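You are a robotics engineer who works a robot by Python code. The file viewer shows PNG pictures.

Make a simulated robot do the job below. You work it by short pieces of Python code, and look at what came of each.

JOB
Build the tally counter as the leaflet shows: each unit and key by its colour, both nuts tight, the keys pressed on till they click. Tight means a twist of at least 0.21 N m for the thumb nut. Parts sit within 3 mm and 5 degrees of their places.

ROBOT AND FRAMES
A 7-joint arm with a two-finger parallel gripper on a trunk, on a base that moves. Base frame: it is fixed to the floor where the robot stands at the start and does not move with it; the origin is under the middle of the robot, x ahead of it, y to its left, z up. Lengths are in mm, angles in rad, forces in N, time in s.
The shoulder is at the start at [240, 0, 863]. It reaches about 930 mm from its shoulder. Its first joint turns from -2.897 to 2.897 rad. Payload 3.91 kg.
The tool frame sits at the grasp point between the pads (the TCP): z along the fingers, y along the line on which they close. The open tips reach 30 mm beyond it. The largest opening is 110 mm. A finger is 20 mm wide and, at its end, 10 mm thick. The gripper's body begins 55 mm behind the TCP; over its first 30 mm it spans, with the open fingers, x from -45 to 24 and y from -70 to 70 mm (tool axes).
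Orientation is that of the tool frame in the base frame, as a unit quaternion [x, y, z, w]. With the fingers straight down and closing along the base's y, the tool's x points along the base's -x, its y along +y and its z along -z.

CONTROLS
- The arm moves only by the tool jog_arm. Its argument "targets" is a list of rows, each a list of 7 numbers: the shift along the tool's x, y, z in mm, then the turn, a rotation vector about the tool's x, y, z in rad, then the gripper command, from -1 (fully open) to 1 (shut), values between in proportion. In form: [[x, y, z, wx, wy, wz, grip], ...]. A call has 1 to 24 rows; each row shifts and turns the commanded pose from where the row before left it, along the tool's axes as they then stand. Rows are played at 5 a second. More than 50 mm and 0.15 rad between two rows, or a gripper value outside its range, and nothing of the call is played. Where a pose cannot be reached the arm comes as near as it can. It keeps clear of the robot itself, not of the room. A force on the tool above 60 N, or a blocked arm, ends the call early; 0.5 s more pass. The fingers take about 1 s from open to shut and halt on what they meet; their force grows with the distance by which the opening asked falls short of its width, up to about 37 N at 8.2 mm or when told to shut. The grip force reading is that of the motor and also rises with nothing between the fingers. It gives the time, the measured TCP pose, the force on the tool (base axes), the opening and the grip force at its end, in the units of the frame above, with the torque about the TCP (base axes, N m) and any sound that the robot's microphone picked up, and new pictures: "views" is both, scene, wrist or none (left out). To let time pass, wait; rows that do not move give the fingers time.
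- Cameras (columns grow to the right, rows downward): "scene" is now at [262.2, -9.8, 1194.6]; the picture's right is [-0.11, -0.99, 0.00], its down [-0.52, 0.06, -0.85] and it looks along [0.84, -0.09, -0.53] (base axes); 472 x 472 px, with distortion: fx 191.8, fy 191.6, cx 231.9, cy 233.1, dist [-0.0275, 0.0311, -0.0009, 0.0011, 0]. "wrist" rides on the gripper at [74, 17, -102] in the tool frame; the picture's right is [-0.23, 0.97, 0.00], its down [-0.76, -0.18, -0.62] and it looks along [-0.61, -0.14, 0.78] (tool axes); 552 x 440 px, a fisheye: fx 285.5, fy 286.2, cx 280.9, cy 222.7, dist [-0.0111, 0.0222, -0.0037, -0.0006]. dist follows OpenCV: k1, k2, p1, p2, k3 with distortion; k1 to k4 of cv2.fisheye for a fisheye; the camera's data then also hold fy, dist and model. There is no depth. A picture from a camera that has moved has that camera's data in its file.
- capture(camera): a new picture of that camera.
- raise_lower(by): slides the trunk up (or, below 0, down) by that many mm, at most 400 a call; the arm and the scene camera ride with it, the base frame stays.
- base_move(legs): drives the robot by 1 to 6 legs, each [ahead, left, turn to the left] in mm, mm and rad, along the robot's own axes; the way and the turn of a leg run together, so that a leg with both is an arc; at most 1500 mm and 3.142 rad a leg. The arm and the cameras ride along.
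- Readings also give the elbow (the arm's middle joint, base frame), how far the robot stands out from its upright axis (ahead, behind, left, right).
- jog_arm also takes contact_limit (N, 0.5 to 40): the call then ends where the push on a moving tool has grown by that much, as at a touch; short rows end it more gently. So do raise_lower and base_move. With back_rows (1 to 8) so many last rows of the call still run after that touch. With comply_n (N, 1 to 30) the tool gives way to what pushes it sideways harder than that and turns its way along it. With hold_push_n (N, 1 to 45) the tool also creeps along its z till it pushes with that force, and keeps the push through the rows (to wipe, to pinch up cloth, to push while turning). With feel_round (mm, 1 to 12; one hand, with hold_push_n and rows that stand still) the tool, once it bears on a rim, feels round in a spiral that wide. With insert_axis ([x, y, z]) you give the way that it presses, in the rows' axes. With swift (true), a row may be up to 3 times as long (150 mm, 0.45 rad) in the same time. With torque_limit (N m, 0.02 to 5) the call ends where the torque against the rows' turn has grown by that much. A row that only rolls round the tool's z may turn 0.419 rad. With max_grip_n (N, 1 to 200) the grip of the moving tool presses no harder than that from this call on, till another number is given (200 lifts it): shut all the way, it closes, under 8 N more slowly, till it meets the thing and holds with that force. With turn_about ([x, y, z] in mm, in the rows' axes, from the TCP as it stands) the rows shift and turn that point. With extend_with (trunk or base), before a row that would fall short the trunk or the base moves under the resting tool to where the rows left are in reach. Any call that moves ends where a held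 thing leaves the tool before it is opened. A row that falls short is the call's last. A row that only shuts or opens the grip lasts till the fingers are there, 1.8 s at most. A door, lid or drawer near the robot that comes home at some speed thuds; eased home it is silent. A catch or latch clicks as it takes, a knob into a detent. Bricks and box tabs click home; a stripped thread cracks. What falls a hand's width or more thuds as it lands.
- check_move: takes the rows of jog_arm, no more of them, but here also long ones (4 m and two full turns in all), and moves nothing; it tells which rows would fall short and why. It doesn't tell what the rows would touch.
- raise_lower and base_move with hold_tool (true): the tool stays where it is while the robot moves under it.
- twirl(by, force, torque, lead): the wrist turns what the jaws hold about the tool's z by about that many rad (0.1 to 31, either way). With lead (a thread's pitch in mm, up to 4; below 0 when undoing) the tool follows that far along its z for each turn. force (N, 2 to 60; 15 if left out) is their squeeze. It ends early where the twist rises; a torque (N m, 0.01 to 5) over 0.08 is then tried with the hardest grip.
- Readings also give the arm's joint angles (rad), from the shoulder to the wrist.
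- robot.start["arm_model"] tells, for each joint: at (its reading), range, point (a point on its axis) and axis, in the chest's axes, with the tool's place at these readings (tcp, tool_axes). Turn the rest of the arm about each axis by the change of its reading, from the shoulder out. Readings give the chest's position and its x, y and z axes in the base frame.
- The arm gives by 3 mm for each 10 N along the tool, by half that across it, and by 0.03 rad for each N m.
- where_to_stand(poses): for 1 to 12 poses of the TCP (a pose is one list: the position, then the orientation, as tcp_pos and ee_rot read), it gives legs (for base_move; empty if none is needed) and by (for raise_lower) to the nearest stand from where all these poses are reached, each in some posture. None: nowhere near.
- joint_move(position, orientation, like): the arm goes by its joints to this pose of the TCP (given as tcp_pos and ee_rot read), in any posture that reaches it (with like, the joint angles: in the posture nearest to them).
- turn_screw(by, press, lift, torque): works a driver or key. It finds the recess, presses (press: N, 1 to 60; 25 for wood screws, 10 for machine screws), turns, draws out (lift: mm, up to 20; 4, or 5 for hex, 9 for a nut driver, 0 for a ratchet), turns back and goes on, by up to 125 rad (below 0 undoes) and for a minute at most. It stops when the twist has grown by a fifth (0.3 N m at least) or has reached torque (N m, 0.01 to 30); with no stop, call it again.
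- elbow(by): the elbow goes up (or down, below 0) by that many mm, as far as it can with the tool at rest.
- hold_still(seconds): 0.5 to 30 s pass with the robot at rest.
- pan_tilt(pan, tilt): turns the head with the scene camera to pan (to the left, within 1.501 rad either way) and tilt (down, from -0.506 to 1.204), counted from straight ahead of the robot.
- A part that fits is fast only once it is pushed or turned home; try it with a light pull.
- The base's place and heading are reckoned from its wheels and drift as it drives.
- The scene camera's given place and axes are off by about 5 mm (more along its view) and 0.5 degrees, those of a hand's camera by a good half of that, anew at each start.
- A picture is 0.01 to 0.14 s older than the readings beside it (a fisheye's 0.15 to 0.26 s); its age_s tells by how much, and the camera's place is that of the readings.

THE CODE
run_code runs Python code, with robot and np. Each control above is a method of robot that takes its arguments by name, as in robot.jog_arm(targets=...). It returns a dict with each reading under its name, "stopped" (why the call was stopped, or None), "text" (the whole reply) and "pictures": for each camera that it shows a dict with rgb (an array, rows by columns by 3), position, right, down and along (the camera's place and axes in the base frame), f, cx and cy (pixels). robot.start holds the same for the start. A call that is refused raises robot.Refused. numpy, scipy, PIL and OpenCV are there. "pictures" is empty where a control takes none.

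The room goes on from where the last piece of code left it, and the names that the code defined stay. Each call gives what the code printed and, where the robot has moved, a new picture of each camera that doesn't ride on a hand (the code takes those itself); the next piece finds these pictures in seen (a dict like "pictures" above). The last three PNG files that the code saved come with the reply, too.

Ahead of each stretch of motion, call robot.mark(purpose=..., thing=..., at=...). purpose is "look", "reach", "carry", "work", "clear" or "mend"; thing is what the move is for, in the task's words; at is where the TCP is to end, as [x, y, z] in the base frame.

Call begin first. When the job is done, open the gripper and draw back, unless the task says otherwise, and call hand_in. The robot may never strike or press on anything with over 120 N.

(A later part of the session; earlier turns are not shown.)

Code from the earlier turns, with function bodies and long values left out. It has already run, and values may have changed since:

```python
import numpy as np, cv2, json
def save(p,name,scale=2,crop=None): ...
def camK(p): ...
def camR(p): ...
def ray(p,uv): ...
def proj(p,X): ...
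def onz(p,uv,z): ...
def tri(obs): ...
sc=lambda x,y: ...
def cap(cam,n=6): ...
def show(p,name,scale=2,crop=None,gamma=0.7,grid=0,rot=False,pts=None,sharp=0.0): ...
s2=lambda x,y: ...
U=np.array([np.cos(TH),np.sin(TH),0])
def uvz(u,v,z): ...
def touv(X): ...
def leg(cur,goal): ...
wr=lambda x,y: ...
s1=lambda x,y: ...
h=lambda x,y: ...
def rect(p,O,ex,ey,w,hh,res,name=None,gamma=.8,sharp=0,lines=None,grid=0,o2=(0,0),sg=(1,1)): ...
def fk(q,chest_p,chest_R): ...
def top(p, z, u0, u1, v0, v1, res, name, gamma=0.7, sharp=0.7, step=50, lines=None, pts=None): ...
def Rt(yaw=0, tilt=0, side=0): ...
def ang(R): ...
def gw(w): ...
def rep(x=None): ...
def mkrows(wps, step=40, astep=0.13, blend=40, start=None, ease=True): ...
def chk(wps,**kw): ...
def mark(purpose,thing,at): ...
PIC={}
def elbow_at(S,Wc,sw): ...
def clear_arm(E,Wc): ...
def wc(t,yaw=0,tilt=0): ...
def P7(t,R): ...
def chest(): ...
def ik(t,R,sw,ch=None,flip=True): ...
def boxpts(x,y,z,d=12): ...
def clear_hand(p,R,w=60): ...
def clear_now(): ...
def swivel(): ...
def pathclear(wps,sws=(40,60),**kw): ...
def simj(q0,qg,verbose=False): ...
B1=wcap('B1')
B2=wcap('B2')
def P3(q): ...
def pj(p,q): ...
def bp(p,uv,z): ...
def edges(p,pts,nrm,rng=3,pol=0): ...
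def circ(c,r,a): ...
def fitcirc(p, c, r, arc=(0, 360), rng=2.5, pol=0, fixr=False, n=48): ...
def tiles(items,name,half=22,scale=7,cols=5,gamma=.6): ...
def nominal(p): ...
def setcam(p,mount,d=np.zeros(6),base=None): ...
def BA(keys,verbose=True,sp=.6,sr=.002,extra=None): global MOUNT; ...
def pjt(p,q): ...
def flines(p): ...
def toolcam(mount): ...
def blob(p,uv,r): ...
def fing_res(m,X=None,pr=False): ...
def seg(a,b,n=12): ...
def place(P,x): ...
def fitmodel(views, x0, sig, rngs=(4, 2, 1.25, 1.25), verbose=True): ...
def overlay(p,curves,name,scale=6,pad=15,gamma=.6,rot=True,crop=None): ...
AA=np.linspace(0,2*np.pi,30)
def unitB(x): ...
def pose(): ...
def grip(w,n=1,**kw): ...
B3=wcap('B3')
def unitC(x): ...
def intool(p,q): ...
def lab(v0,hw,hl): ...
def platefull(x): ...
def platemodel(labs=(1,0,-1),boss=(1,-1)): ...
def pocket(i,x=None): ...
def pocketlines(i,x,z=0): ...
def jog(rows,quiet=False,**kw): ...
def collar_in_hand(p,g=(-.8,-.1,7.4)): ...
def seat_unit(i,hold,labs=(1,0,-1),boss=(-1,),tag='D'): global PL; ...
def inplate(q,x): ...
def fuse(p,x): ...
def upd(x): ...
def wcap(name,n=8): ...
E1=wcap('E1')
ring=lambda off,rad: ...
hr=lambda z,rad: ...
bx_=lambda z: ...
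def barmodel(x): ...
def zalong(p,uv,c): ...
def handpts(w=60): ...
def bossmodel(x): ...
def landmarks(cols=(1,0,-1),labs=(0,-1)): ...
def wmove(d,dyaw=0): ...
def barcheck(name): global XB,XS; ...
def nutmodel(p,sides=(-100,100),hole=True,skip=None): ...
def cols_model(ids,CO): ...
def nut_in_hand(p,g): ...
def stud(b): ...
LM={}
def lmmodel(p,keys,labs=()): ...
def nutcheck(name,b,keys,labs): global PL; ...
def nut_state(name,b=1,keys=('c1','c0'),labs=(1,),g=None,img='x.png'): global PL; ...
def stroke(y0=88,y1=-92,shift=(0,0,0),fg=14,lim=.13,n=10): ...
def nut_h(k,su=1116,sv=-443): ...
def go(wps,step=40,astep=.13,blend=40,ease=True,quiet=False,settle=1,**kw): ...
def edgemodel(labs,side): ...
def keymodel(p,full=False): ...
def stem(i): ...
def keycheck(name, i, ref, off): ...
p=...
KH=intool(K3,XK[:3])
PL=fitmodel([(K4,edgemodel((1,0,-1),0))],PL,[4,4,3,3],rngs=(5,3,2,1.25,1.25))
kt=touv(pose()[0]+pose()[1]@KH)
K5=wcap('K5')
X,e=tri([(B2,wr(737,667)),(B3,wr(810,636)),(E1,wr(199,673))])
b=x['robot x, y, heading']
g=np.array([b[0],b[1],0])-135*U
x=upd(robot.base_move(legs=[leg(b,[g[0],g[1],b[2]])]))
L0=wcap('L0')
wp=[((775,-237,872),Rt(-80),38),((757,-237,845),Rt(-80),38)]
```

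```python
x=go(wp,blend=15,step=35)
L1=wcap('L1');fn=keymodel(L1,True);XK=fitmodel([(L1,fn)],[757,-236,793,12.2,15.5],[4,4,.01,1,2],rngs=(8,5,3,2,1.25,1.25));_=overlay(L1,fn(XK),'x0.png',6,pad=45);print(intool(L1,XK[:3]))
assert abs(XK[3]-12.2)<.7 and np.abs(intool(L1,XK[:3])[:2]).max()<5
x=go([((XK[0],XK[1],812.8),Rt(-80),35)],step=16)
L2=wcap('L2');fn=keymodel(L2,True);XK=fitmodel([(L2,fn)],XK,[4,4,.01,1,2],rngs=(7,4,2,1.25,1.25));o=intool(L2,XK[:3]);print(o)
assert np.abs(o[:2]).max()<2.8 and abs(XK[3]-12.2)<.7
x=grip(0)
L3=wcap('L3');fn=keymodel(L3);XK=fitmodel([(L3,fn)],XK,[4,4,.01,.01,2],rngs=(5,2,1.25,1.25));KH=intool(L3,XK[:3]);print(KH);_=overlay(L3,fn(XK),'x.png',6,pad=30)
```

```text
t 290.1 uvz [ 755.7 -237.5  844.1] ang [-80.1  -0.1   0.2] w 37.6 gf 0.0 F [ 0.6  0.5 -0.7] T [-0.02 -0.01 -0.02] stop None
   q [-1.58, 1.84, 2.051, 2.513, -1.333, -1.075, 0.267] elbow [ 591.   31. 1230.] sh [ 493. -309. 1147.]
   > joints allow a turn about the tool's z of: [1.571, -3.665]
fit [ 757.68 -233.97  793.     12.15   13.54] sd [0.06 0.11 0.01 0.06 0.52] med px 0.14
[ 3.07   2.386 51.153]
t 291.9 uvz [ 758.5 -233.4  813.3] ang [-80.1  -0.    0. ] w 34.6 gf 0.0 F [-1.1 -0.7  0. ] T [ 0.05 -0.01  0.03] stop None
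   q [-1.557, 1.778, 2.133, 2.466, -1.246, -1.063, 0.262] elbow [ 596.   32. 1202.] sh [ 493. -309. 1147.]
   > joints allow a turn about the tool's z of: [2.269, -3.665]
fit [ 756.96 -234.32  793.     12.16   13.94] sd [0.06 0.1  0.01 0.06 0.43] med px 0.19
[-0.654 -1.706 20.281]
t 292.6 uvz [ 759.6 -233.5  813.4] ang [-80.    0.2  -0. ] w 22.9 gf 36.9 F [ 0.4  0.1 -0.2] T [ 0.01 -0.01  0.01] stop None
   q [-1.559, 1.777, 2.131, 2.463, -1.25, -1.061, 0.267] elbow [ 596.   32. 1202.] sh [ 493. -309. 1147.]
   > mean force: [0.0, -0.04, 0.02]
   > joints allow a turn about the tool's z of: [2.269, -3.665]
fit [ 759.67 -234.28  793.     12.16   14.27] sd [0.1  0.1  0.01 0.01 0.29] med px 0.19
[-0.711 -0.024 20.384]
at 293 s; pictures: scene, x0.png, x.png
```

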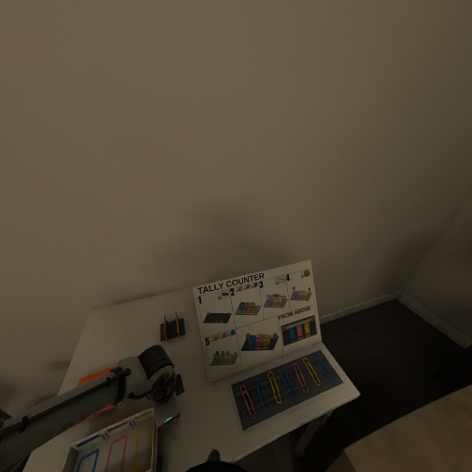

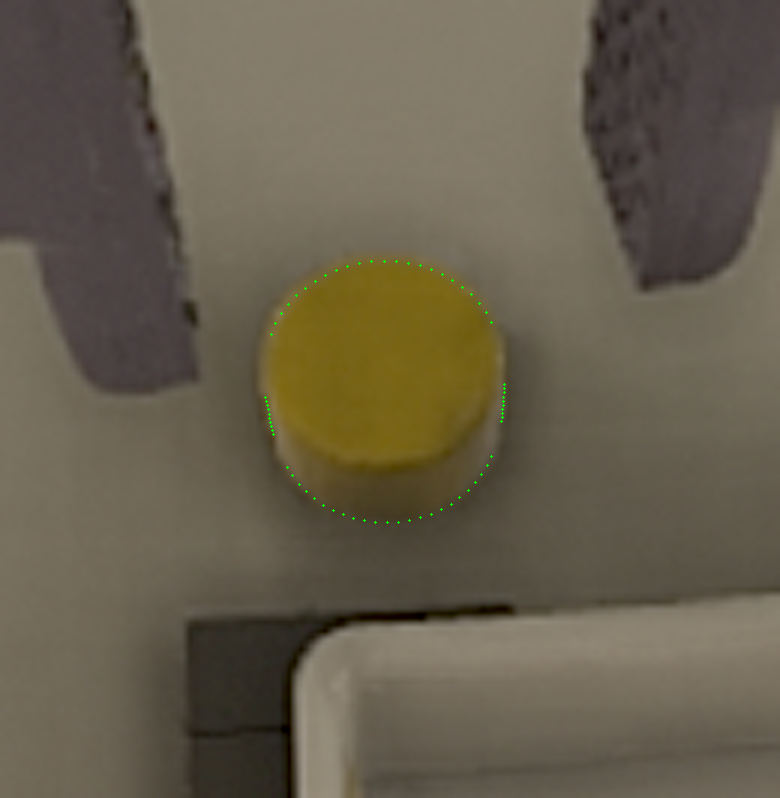

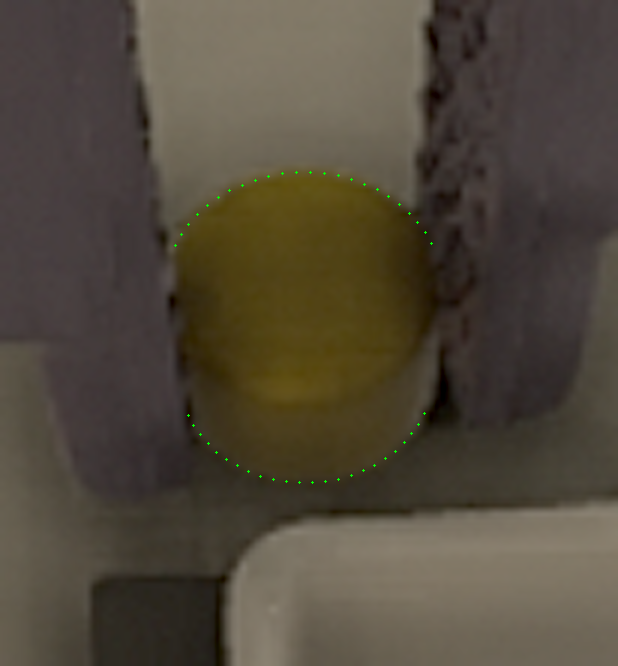

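```python
rep()
print(stem(-1),stem(0),stem(1))
wps=[((765,-234,850),Rt(-80,0)),((790,-236,885),Rt(-80,0)),((1010,-236,905),Rt(-80,0)),((1070,-290,908),Rt(-78,0)),((1069,-560,906),Rt(-76,0)),((1068.5,-594,900),Rt(-76,0))]
pathclear(wps,sws=(45,55,70,80),blend=40)
rows,_=mkrows(wps,40,.13,40)
print(len(rows))
chk(wps,step=50)
```

```text
t 292.6 uvz [ 759.6 -233.5  813.4] ang [-80.    0.2  -0. ] w 22.9 gf 36.9 F [ 0.4  0.1 -0.2] T [ 0.01 -0.01  0.01] stop None
   q [-1.559, 1.777, 2.131, 2.463, -1.25, -1.061, 0.267] elbow [ 596.   32. 1202.] sh [ 493. -309. 1147.]
   > mean force: [0.0, -0.04, 0.02]
   > joints allow a turn about the tool's z of: [2.269, -3.665]
[1066.808 -595.248  837.51 ] [1066.409 -543.581  837.51 ] [1065.975 -491.814  837.51 ]
rows 19 hand min (leaf,wall,table) [48. 74. 39.] arm {45: 66, 55: 64, 70: 55, 80: 42} d range 301 644
19
15 every row is in reach
at 293 s; pictures: scene
```

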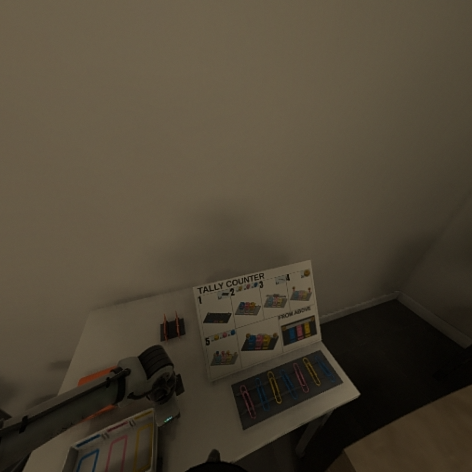

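```python
mark('carry','yellow key',(1068,-594,874))
x=go(wps,step=40,blend=40)
print(clear_now())
p=wcap('y1');show(p,'y1',2)
```

```text
t 296.8 uvz [1069.  -593.2  899.1] ang [-76.   -0.   -0.1] w 22.9 gf 37.5 F [-0.1 -0.2  0.1] T [ 0.01  0.03 -0.02] stop None
   q [-0.288, 1.677, 1.866, 1.138, -1.798, -1.351, 0.316] elbow [ 853. -312. 1174.] sh [ 492. -309. 1147.]
   > joints allow a turn about the tool's z of: [2.618, -3.491]
('hand(leaf,wall,table)', (np.float64(77.0), np.float64(74.0), np.float64(104.0)), 'arm', np.float64(53.0), 'sw', np.float64(73.0))
Traceback (most recent call last):
  File "code101", line 4, in <module>
    p=wcap('y1');show(p,'y1',2)
                 ~~~~^^^^^^^^^^
  File "code3", line 27, in show
    Image.fromarray(im).save(name)
    ~~~~~~~~~~~~~~~~~~~~~~~~^^^^^^
ValueError: unknown file extension:
at 297 s; pictures: scene
```

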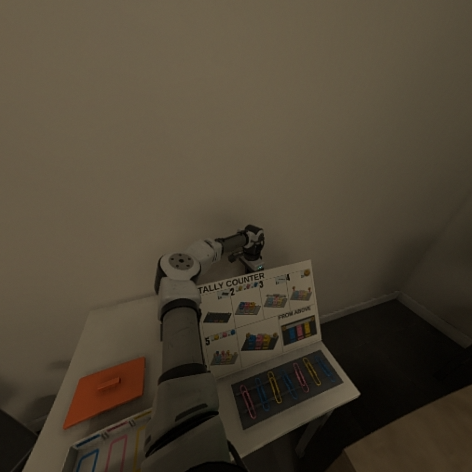

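```python
p=wcap('y1');show(p,'y1.png',2)
```

```text
at 297 s; pictures: y1.png
```

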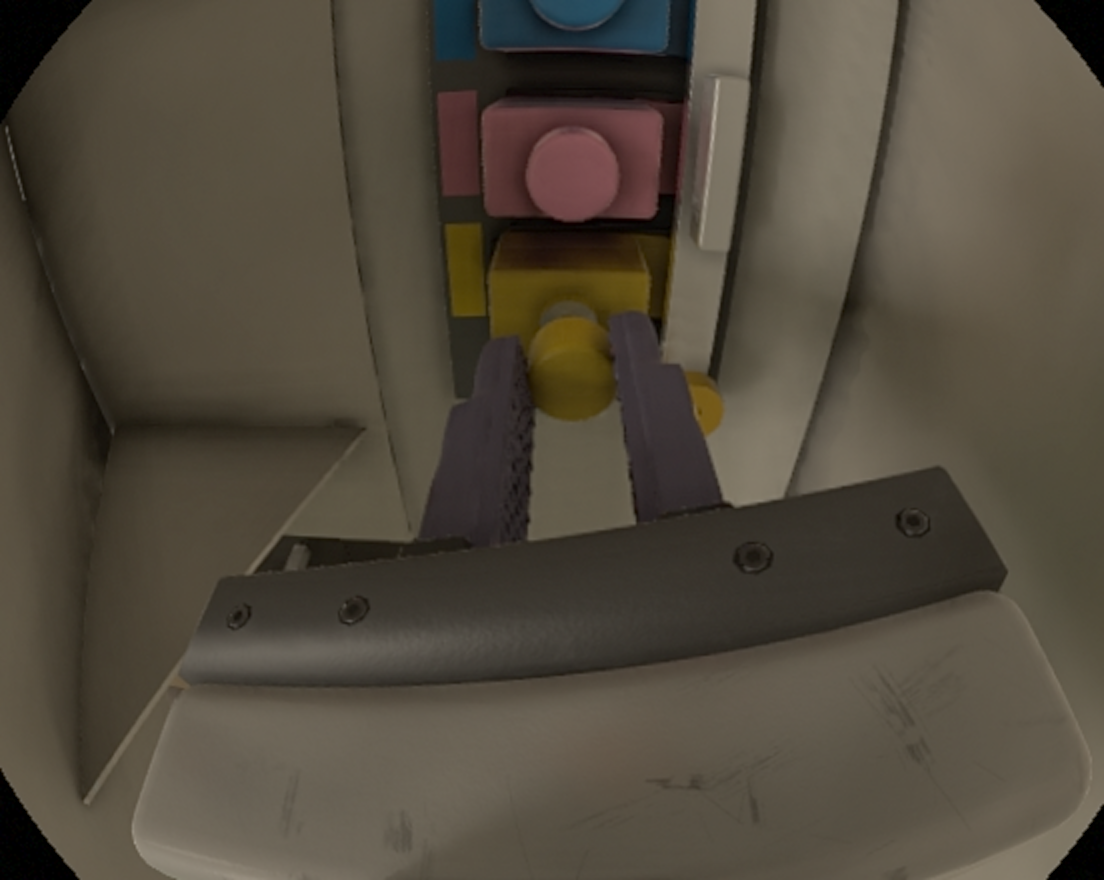

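```python
PL0=PL.copy()
PL=fitmodel([(p,edgemodel((0,-1),0))],PL,[4,4,3,3],rngs=(6,4,2,1.25,1.25))
print('stem',stem(-1))
c,r_,e,E=fitcirc(p,stem(-1),9.1,rng=5,arc=(115,245),fixr=True);print('collar',c,e)
c2,r2,e2,E2=fitcirc(p,c,9.1,rng=2,arc=(100,260),fixr=False);print('collar free',c2,r2,e2)
kt=touv(p['T']+p['TR']@KH);print('key top by KH',kt)
km=keymodel(p,False)
xk=fitmodel([(p,km)],[*kt,*XK[3:]],[2,2,.3,.1,.2],rngs=(3,2,1.25))
print(intool(p,xk[:3]))
overlay(p,edgemodel((0,-1),0)(PL)+[circ(c,9.1,AA)]+km(xk),'o.png',scale=7,pad=12)
```

```text
fit [1027.3  -546.99  785.52    0.65] sd [0.16 0.17 0.58 0.18] med px 0.13
stem [1068.977 -598.872  836.82 ]
collar [1068.824 -598.455  836.82 ] 0.06130121475821132
collar free [1068.647 -599.109  836.82 ] 9.706459846257411 0.07649386967132141
key top by KH [1069.122 -593.877  878.701]
fit [1069.   -593.89  878.71   12.17   14.29] sd [0.09 0.19 0.29 0.06 0.19] med px 0.11
[-0.696 -0.147 20.374]
at 297 s; pictures: o.png
```

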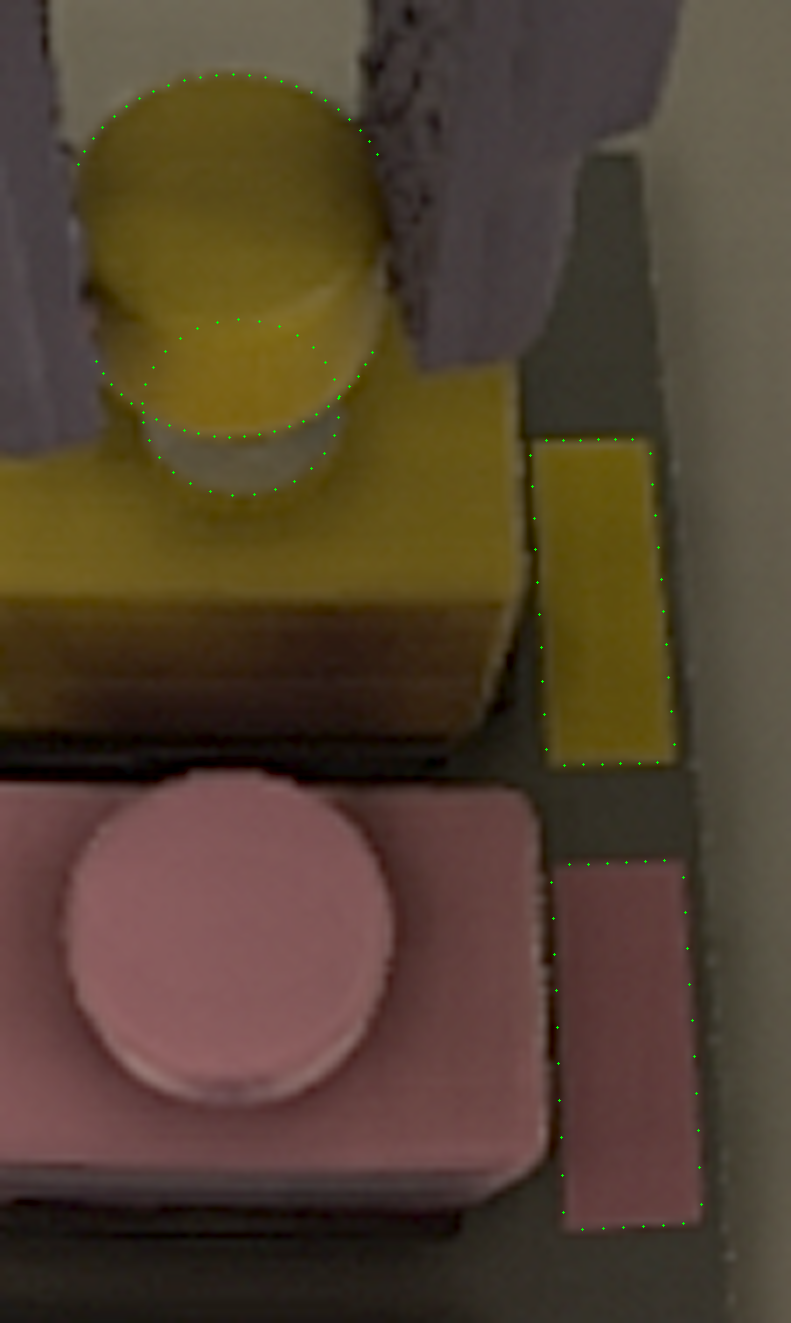

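```python
c3,_,_,_=fitcirc(p,[c[0],c[1]+.7,838.2],9.1,rng=2,arc=(115,245),fixr=True);print(c3)
d=c3[:2]-xk[:2];print(d)
mark('carry','yellow key',(c3[0],c3[1]+.7,874))
x=jog([wmove([d[0],d[1],-8]),wmove([0,0,-6]),[0,0,0]])
print(clear_now())
p=wcap('y2')
PL=fitmodel([(p,edgemodel((0,-1),0))],PL,[4,4,3,3],rngs=(4,2,1.25,1.25))
kt=touv(p['T']+p['TR']@KH);print('key top by KH',kt,'stem',stem(-1))
overlay(p,edgemodel((0,-1),0)(PL)+[circ(c3,9.1,AA)]+keymodel(p)([*kt,*XK[3:]]),'o.png',scale=6,pad=12)
```

```text
[1068.777 -597.851  838.2  ]
[-0.223 -3.959]
t 297.6 uvz [1069.7 -597.4  884.6] ang [-76.    0.2  -0. ] w 22.9 gf 36.7 F [-0.2  0.  -0.1] T [0.   0.   0.02] stop None
   q [-0.276, 1.651, 1.871, 1.122, -1.778, -1.335, 0.314] elbow [ 851. -317. 1167.] sh [ 492. -309. 1147.]
   > joints allow a turn about the tool's z of: [2.618, -3.316]
('hand(leaf,wall,table)', (np.float64(82.0), np.float64(73.0), np.float64(90.0)), 'arm', np.float64(43.0), 'sw', np.float64(72.0))
fit [1027.84 -541.94  786.39    0.58] sd [0.15 0.14 0.51 0.17] med px 0.18
key top by KH [1069.859 -598.153  864.25 ] stem [1069.455 -593.875  837.687]
Traceback (most recent call last):
  File "code104", line 9, in <module>
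    overlay(p,edgemodel((0,-1),0)(PL)+[circ(c3,9.1,AA)]+keymodel(p)([*kt,*XK[3:]]),'o.png',scale=6,pad=12)
                                                        ~~~~~~~~~~~^^^^^^^^^^^^^^^
  File "code87", line 11, in fn
    R_,H_=x[3],x[4];C=[circ(x[:3],R_-.3,fn.a+np.radians(np.linspace(-70,70,24))),circ(x[:3]-[0,0,H_],R_-.3,fn.a+np.radians(np.linspace(115,245,24)))]
                                                                                      ~~~~~^~~~~~~~~
TypeError: unsupported operand type(s) for -: 'list' and 'list'
at 298 s; pictures: scene
```

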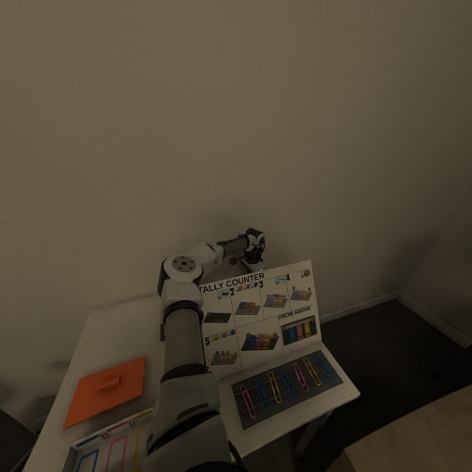

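```python
x=upd(robot.hold_still(seconds=0.5));rep(x)
p=wcap('y3')
PL=fitmodel([(p,edgemodel((0,-1),0))],PL,[4,4,3,3],rngs=(4,2,1.25,1.25))
kt=touv(p['T']+p['TR']@KH);print('key top by KH',kt,'stem',stem(-1))
# pink key (already seated) as a reference
for nm in ('y1','y3'):
    pp=PIC[nm];PLx=fitmodel([(pp,edgemodel((0,-1),0))],PL+([0,-5,0,0] if nm=='y1' else 0),[4,4,3,3],rngs=(4,2,1.25,1.25))
    s=place(LM['c-1'][:3],PLx)[0]
    if nm=='y1':
        cc,_,_,_=fitcirc(pp,s,9.1,rng=3,arc=(115,245),fixr=True);print('collar-stem',cc-s)
overlay(p,edgemodel((0,-1),0)(PL)+[circ(stem(-1),9.1,AA)]+keymodel(p)(np.r_[kt,XK[3:]]),'o.png',scale=6,pad=12)
```

```text
t 298.1 uvz [1069.8 -597.5  885.4] ang [-76.    0.2  -0. ] w 22.9 gf 37.2 F [-0.6 -0.3  0.4] T [-0.02  0.    0.  ] stop None
   q [-0.276, 1.653, 1.871, 1.122, -1.78, -1.335, 0.314] elbow [ 851. -317. 1167.] sh [ 492. -309. 1148.]
   > mean force: [-0.34, -0.12, 0.03]
fit [1028.09 -541.46  787.05    0.65] sd [0.15 0.14 0.5  0.17] med px 0.18
key top by KH [1069.926 -598.232  865.007] stem [1069.769 -593.338  838.348]
fit [1027.31 -546.99  785.55    0.65] sd [0.16 0.17 0.58 0.18] med px 0.13
collar-stem [-0.16   0.426  0.   ]
fit [1028.1  -541.45  787.07    0.65] sd [0.15 0.14 0.5  0.17] med px 0.18
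at 298 s; pictures: scene, o.png
```

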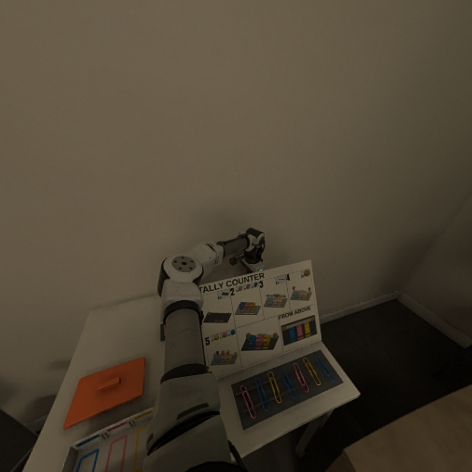

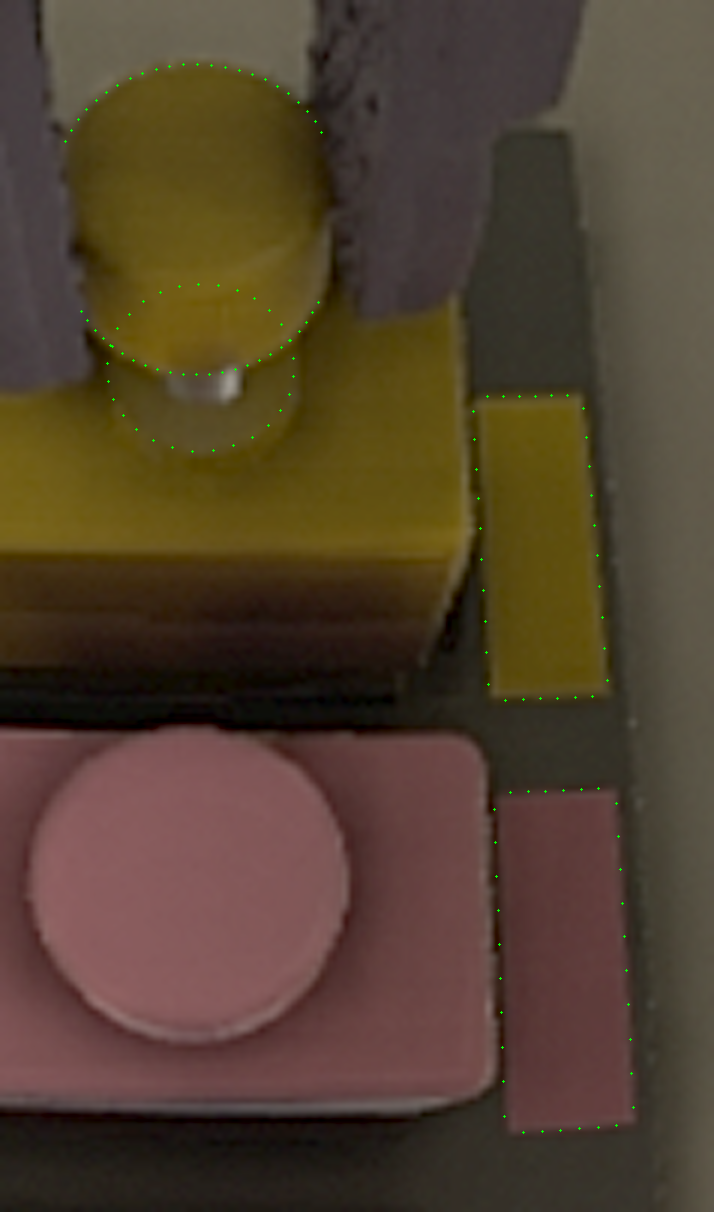

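```python
cc,_,e,_=fitcirc(p,stem(-1),9.1,rng=2.5,arc=(100,260),fixr=True);print(cc,e)
tgt=(stem(-1)[:2]+[-.16,.43]+cc[:2])/2 if np.hypot(*(cc-stem(-1))[:2])<1.5 else stem(-1)[:2]+[-.16,.43]
d=tgt-kt[:2];print(d)
mark('carry','yellow key',(tgt[0],tgt[1]+.7,874))
x=jog([wmove([d[0],d[1],0]),wmove([0,0,-.5])]+[wmove([0,0,-1.5])]*8,contact_limit=4)
print(clear_now())
p=wcap('y4');show(p,'y4.png',5,(200,40,380,230),rot=True,sharp=.5)
```

```text
[1069.699 -592.785  838.348] 0.31278479320300845
[-0.272  5.386]
t 300.9 uvz [1068.7 -591.   874.7] ang [-75.9   0.1  -0.1] w 22.9 gf 37.2 F [-1.3  0.1 -1.5] T [-0.03  0.02 -0.02] stop stopped in row 10: the force on the tool changed by as much as was asked; the commanded pose now lies on the row's line, as far along as the tool got
   q [-0.29, 1.635, 1.871, 1.134, -1.763, -1.326, 0.312] elbow [ 852. -310. 1160.] sh [ 492. -309. 1147.]
   > joints allow a turn about the tool's z of: [2.618, -3.316]
   > heard: snap
   > stopped in row 10: the force on the tool changed by as much as was asked; the commanded pose now lies on the row's line, as far along as the tool got
('hand(leaf,wall,table)', (np.float64(81.0), np.float64(74.0), np.float64(80.0)), 'arm', np.float64(36.0), 'sw', np.float64(73.0))
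at 301 s; pictures: scene, y4.png
```

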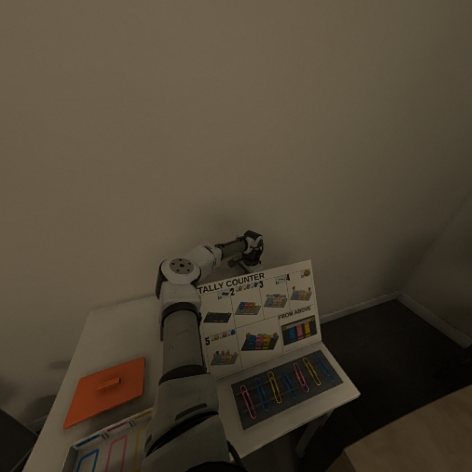

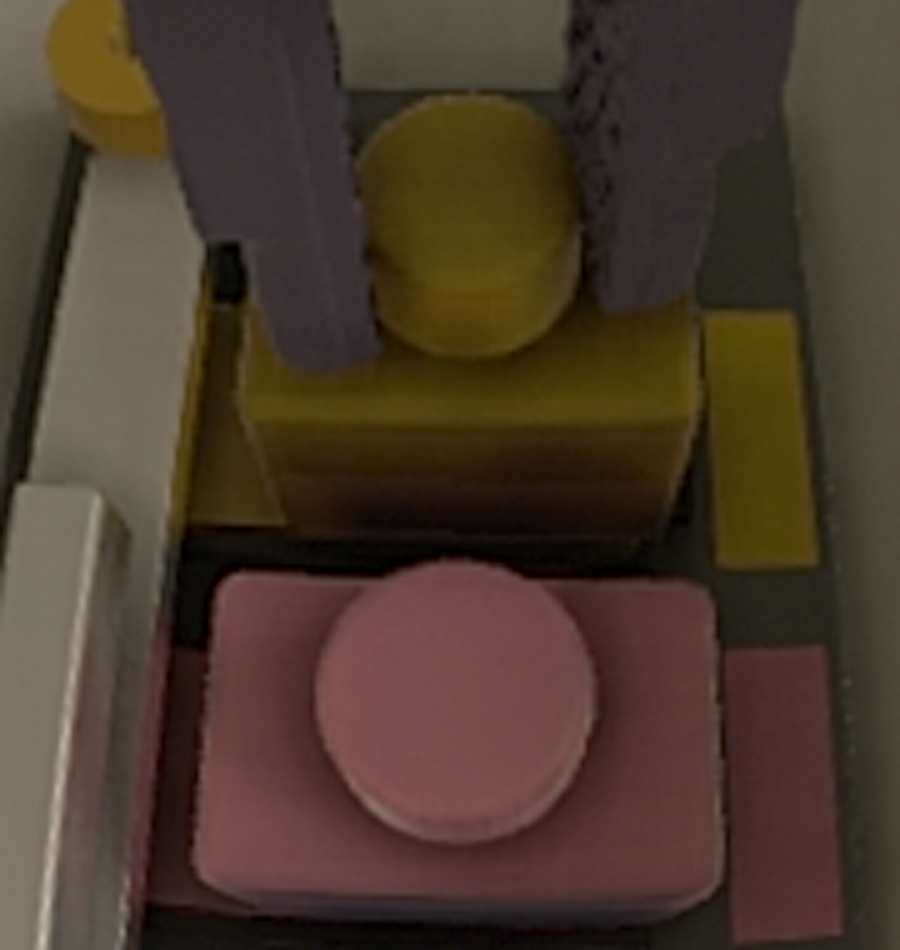

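```python
mark('work','yellow key',(1069,-591.5,873))
x=jog([wmove([0,0,-1])]*6+[[0,0,0]]*2,contact_limit=25)
print(clear_now())
x=jog([wmove([0,0,2])]*3+[wmove([0,0,.7])]+[[0,0,0]]*3)
p=wcap('y5');show(p,'y5.png',5,(200,40,380,230),rot=True,sharp=.5)
```

```text
t 302.6 uvz [1068.6 -591.1  874.8] ang [-75.9   0.1  -0.1] w 22.9 gf 37.1 F [-4.1  1.6  9.3] T [0.04 0.13 0.  ] stop None
   q [-0.288, 1.632, 1.869, 1.129, -1.761, -1.328, 0.314] elbow [ 854. -312. 1158.] sh [ 491. -309. 1148.]
   > mean force: [-4.65, 1.81, 8.57]
   > joints allow a turn about the tool's z of: [2.618, -3.316]
('hand(leaf,wall,table)', (np.float64(81.0), np.float64(74.0), np.float64(80.0)), 'arm', np.float64(36.0), 'sw', np.float64(74.0))
t 304.1 uvz [1069.3 -592.1  875.2] ang [-76.1  -0.1  -0.4] w 22.9 gf 36.9 F [-2.   1.8 -2. ] T [-0.01  0.07  0.07] stop None
   q [-0.286, 1.632, 1.866, 1.126, -1.763, -1.337, 0.318] elbow [ 853. -314. 1158.] sh [ 493. -310. 1147.]
   > mean force: [-2.97, 1.28, -2.09]
   > joints allow a turn about the tool's z of: [2.618, -3.316]
at 304 s; pictures: scene, y5.png
```

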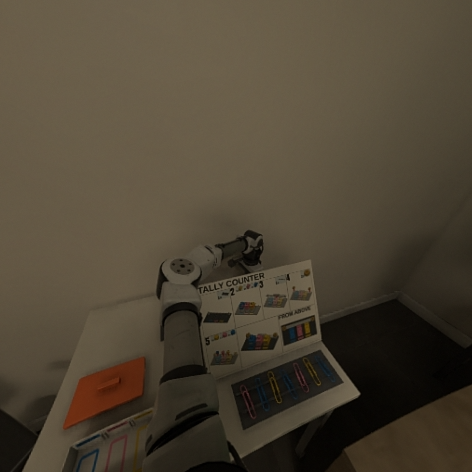

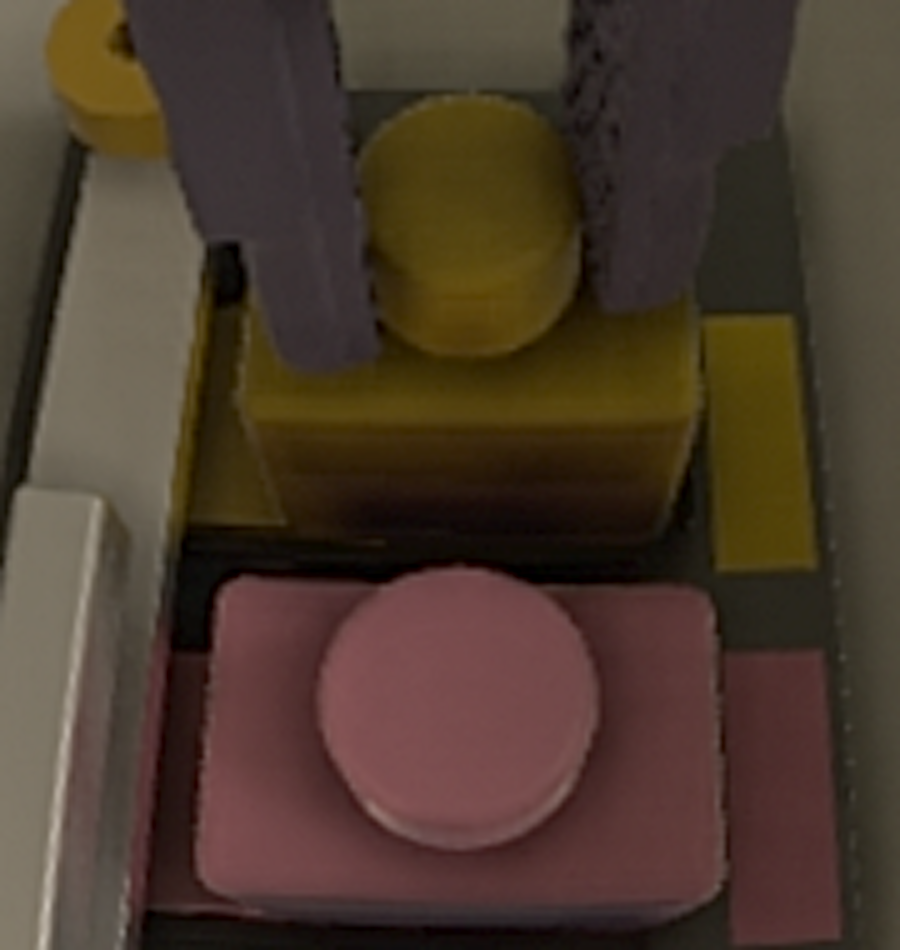

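```python
p0=touv(pose()[0])
wps=[((p0[0],p0[1],900),Rt(-76,0),40),((1071,-592,985),Rt(-76,0),70)]
pathclear(wps,sws=(60,74,85),blend=20)
mark('clear','yellow key',(1071,-592,985))
x=grip(38)
x=go(wps,step=30,blend=20,settle=2)
print(clear_now())
p=wcap('f1');show(p,'f1.png',2,rot=True)
show(p,'f1z.png',5,(200,0,380,210),rot=True,sharp=.5)
```

```text
rows 4 hand min (leaf,wall,table) [ 68.  72. 100.] arm {60: 58, 74: 50, 85: 30} d range 642 644
t 305.3 uvz [1069.  -592.4  875.9] ang [-76.1  -0.   -0.4] w 37.8 gf 0.0 F [0.2 0.6 0.2] T [-0.03  0.02  0.02] stop None
   q [-0.286, 1.632, 1.864, 1.126, -1.763, -1.337, 0.318] elbow [ 854. -314. 1159.] sh [ 493. -310. 1147.]
   > mean force: [-0.55, 0.37, -1.01]
   > joints allow a turn about the tool's z of: [2.618, -3.316]
t 306.8 uvz [1069.9 -592.9  984.9] ang [-75.9  -0.1   0.2] w 70.5 gf 0.0 F [ 0.8 -0.5  0.1] T [-0.01  0.    0.  ] stop None
   q [-0.305, 1.778, 1.773, 1.143, -1.84, -1.477, 0.319] elbow [ 847. -308. 1214.] sh [ 493. -310. 1147.]
   > mean force: [-0.25, 0.12, 0.24]
   > joints allow a turn about the tool's z of: [2.618, -3.491]
('hand(leaf,wall,table)', (np.float64(68.0), np.float64(73.0), np.float64(190.0)), 'arm', np.float64(110.0), 'sw', np.float64(74.0))
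at 307 s; pictures: scene, f1.png, f1z.png
```

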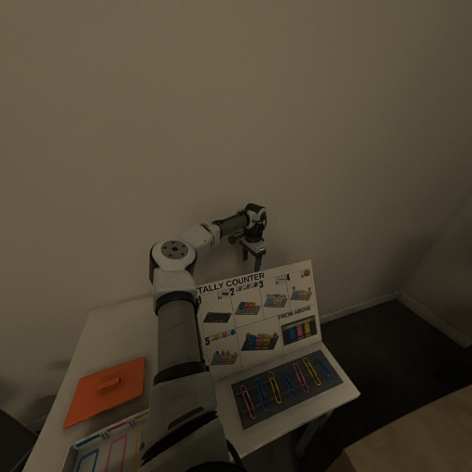

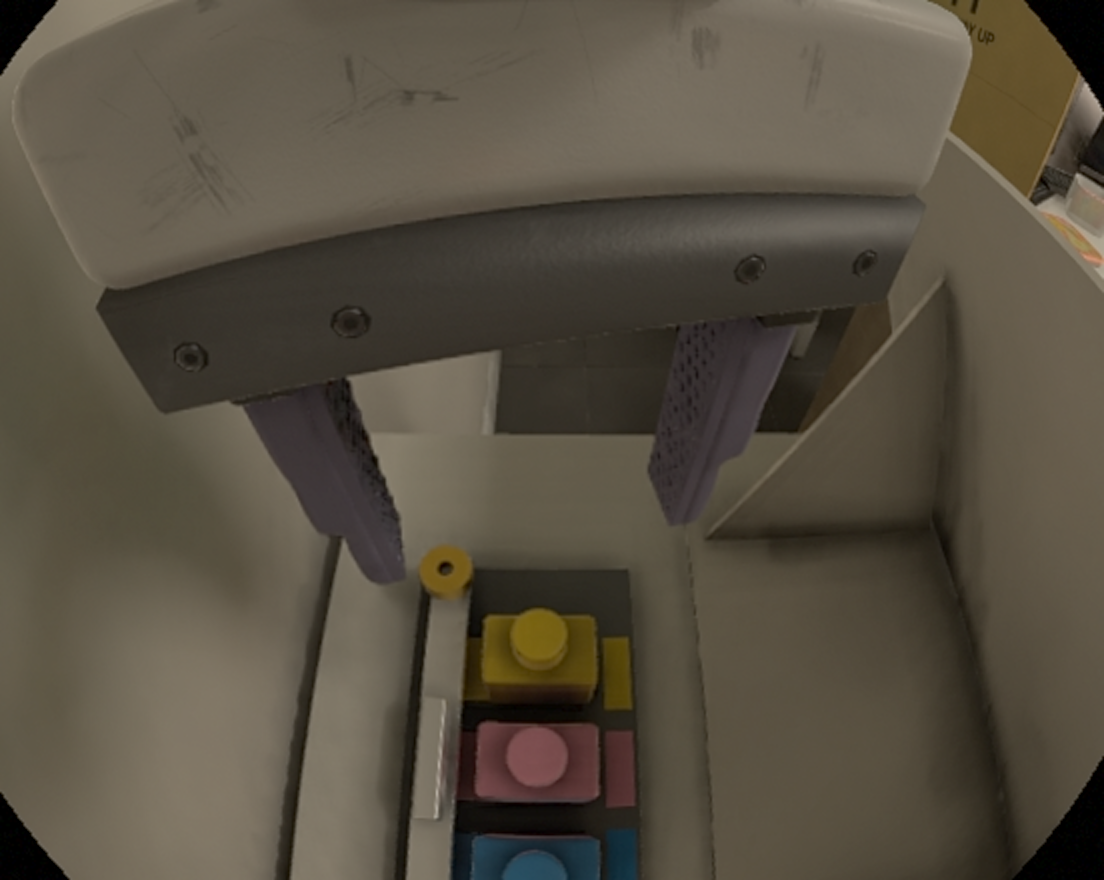

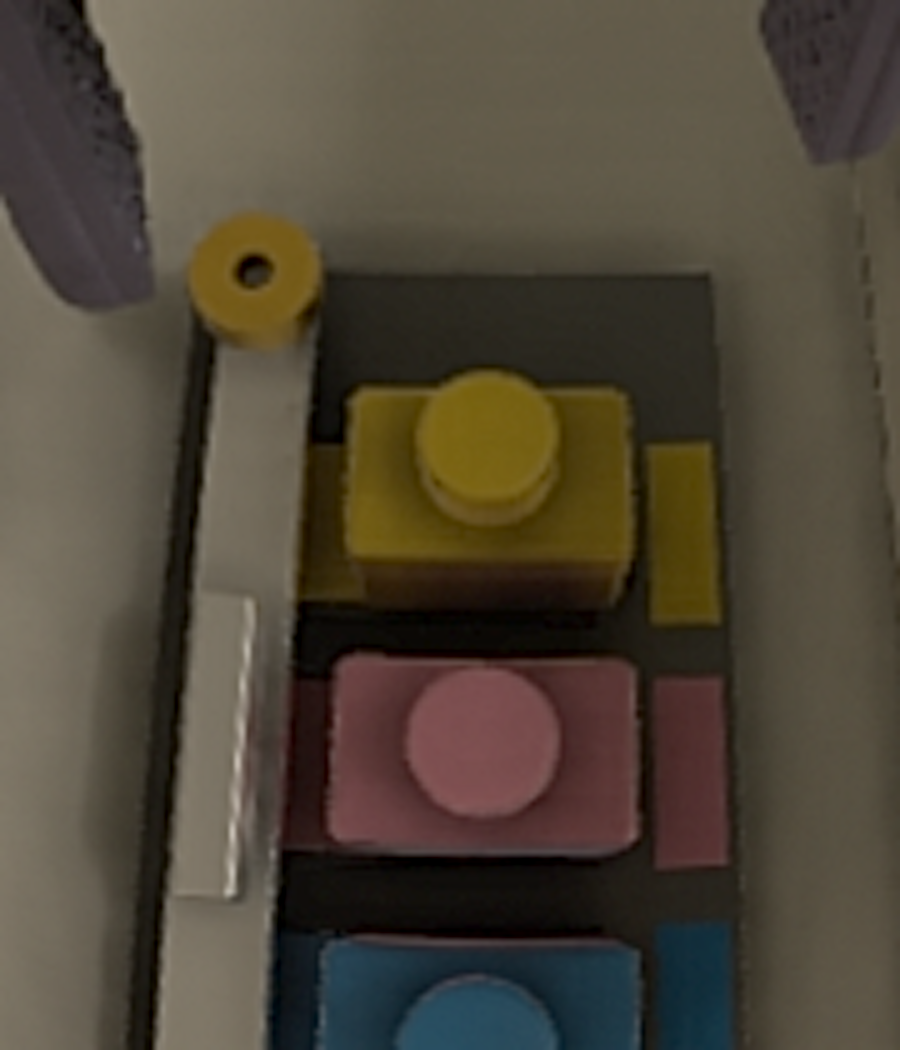

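```python
wps=[((1071,-400,1000),Rt(-76,0),110)]
pathclear(wps,sws=(60,74,85),blend=20)
mark('clear','tally counter',(1071,-400,1000))
x=go(wps,step=35,settle=3)
print(clear_now())
p=wcap('f2');show(p,'f2.png',2,rot=True)
show(p,'f2z.png',5,(200,40,380,270),rot=True,sharp=.5)
```

```text
rows 6 hand min (leaf,wall,table) [ 68.  72. 191.] arm {60: 128, 74: 112, 85: 91} d range 588 635
t 308.9 uvz [1071.1 -399.1 1001.3] ang [-75.9  -0.    0.1] w 110.1 gf 0.0 F [ 0.6 -0.8  0.4] T [ 0.02 -0.01  0.  ] stop None
   q [-0.761, 1.845, 1.733, 1.44, -1.862, -1.452, 0.483] elbow [ 807. -155. 1238.] sh [ 493. -310. 1147.]
   > mean force: [0.16, -0.07, -0.04]
   > joints allow a turn about the tool's z of: [2.443, -3.665]
('hand(leaf,wall,table)', (np.float64(62.0), np.float64(69.0), np.float64(206.0)), 'arm', np.float64(130.0), 'sw', np.float64(73.0))
at 309 s; pictures: scene, f2.png, f2z.png
```

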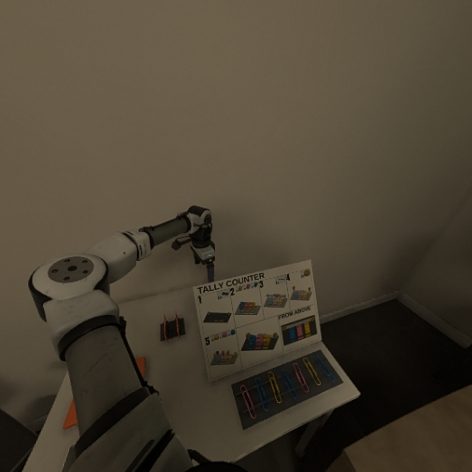

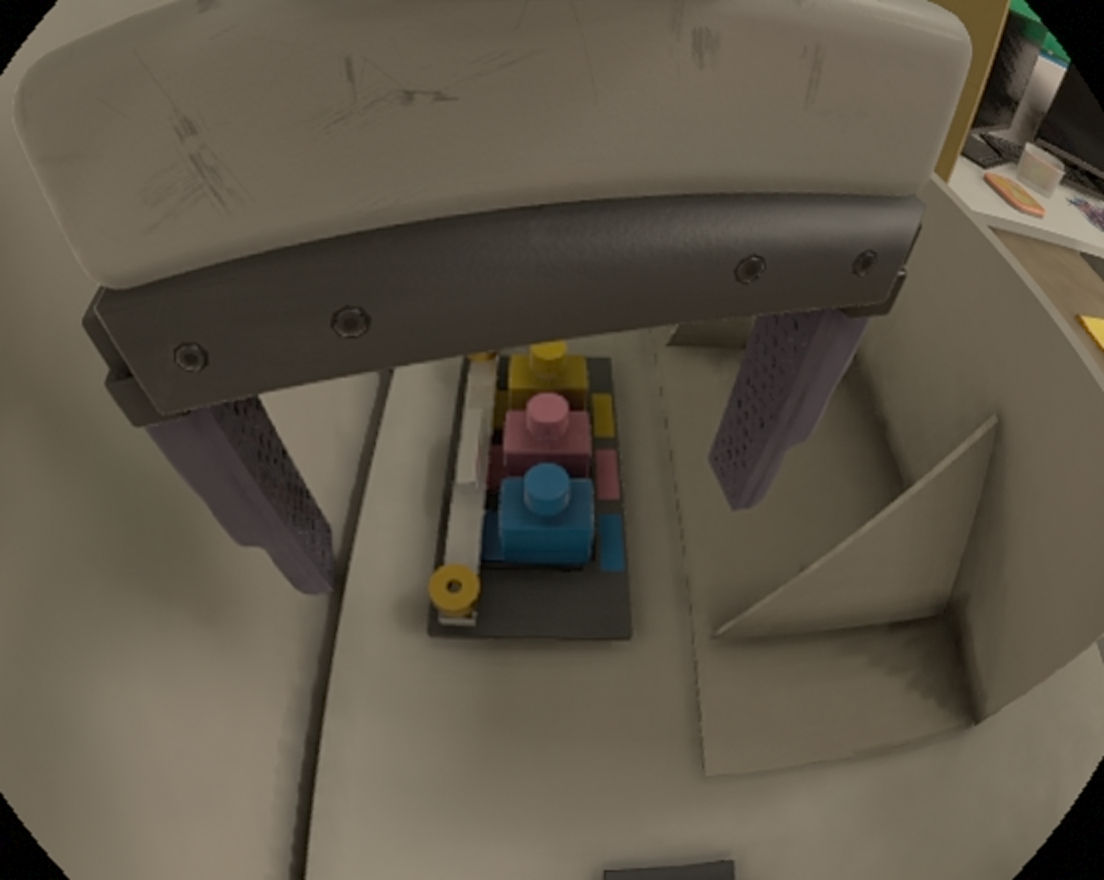

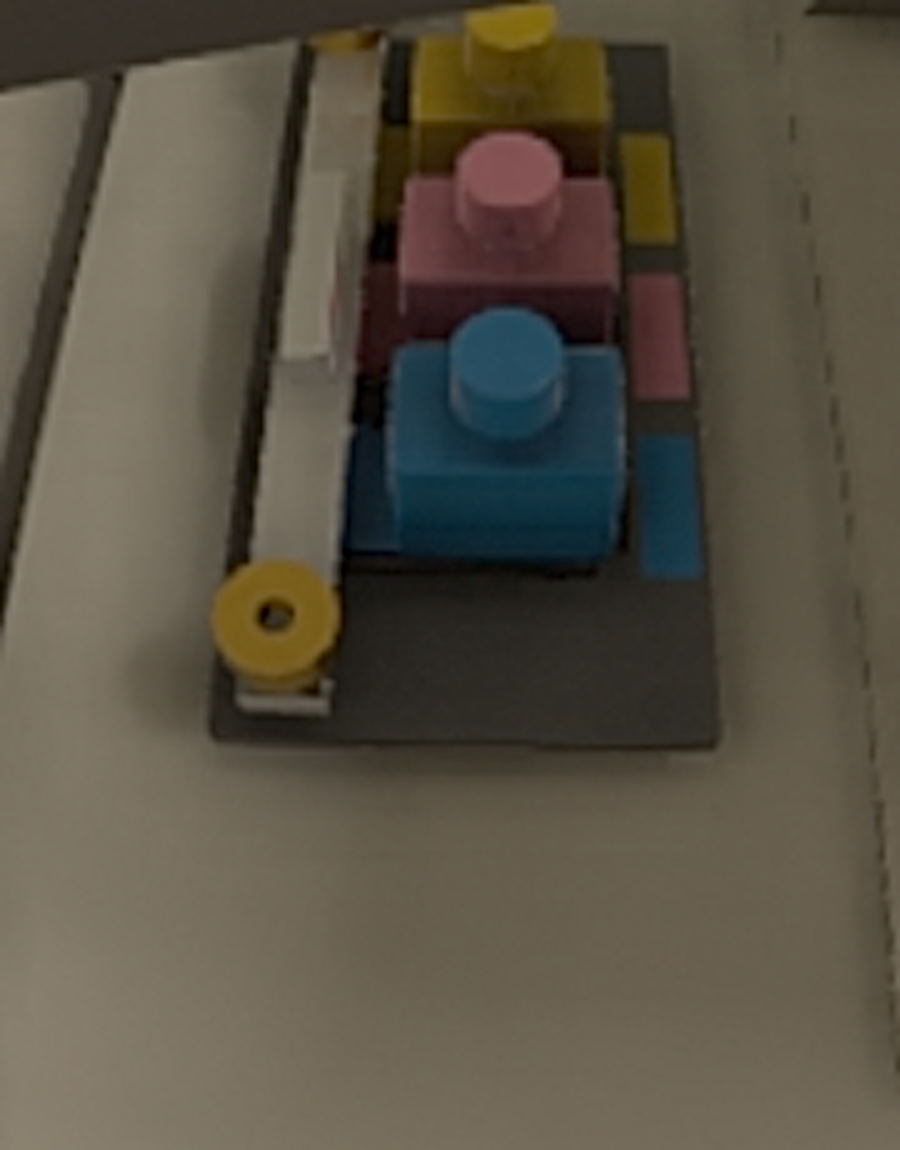

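```python
f1,f2=PIC['f1'],PIC['f2']
PLa=fitmodel([(f1,edgemodel((0,-1),0))],PL,[4,4,.05,3],rngs=(4,2,1.25,1.25))
PLb=fitmodel([(f2,edgemodel((1,0,-1),0))],PL,[4,4,.05,3],rngs=(4,2,1.25,1.25))
for pp,PLx,ids,nm in ((f1,PLa,(0,-1),'a'),(f2,PLb,(1,0),'b')):
    cs=[]
    for i in ids:
        s=place(LM['c%d'%i][:3],PLx)[0];s[2]=854.3
        c,r_,e,_=fitcirc(pp,s,11.9,rng=2.5,arc=(-80,80),fixr=True);cs.append(circ(c,11.9,AA))
        print(nm,i,'key top minus its place',(c-s).round(1),round(e,2))
    overlay(pp,cs+edgemodel(ids,0)(PLx),'k%s.png'%nm,scale=7,pad=14)
s=cap('scene');show(s,'leaf.png',7,(185,255,330,385),sharp=.5)
```

```text
fit [1028.17 -541.07  787.05    0.62] sd [0.12 0.13 0.05 0.18] med px 0.11
fit [1028.82 -540.63  787.05    0.55] sd [0.16 0.17 0.05 0.25] med px 0.31
a 0 key top minus its place [-0.5  0.2  0. ] 0.09
a -1 key top minus its place [-0.5 -0.5  0. ] 0.04
b 1 key top minus its place [-0.7  0.   0. ] 0.11
b 0 key top minus its place [-0.8  0.5  0. ] 0.27
at 309 s; pictures: ka.png, kb.png, leaf.png
```

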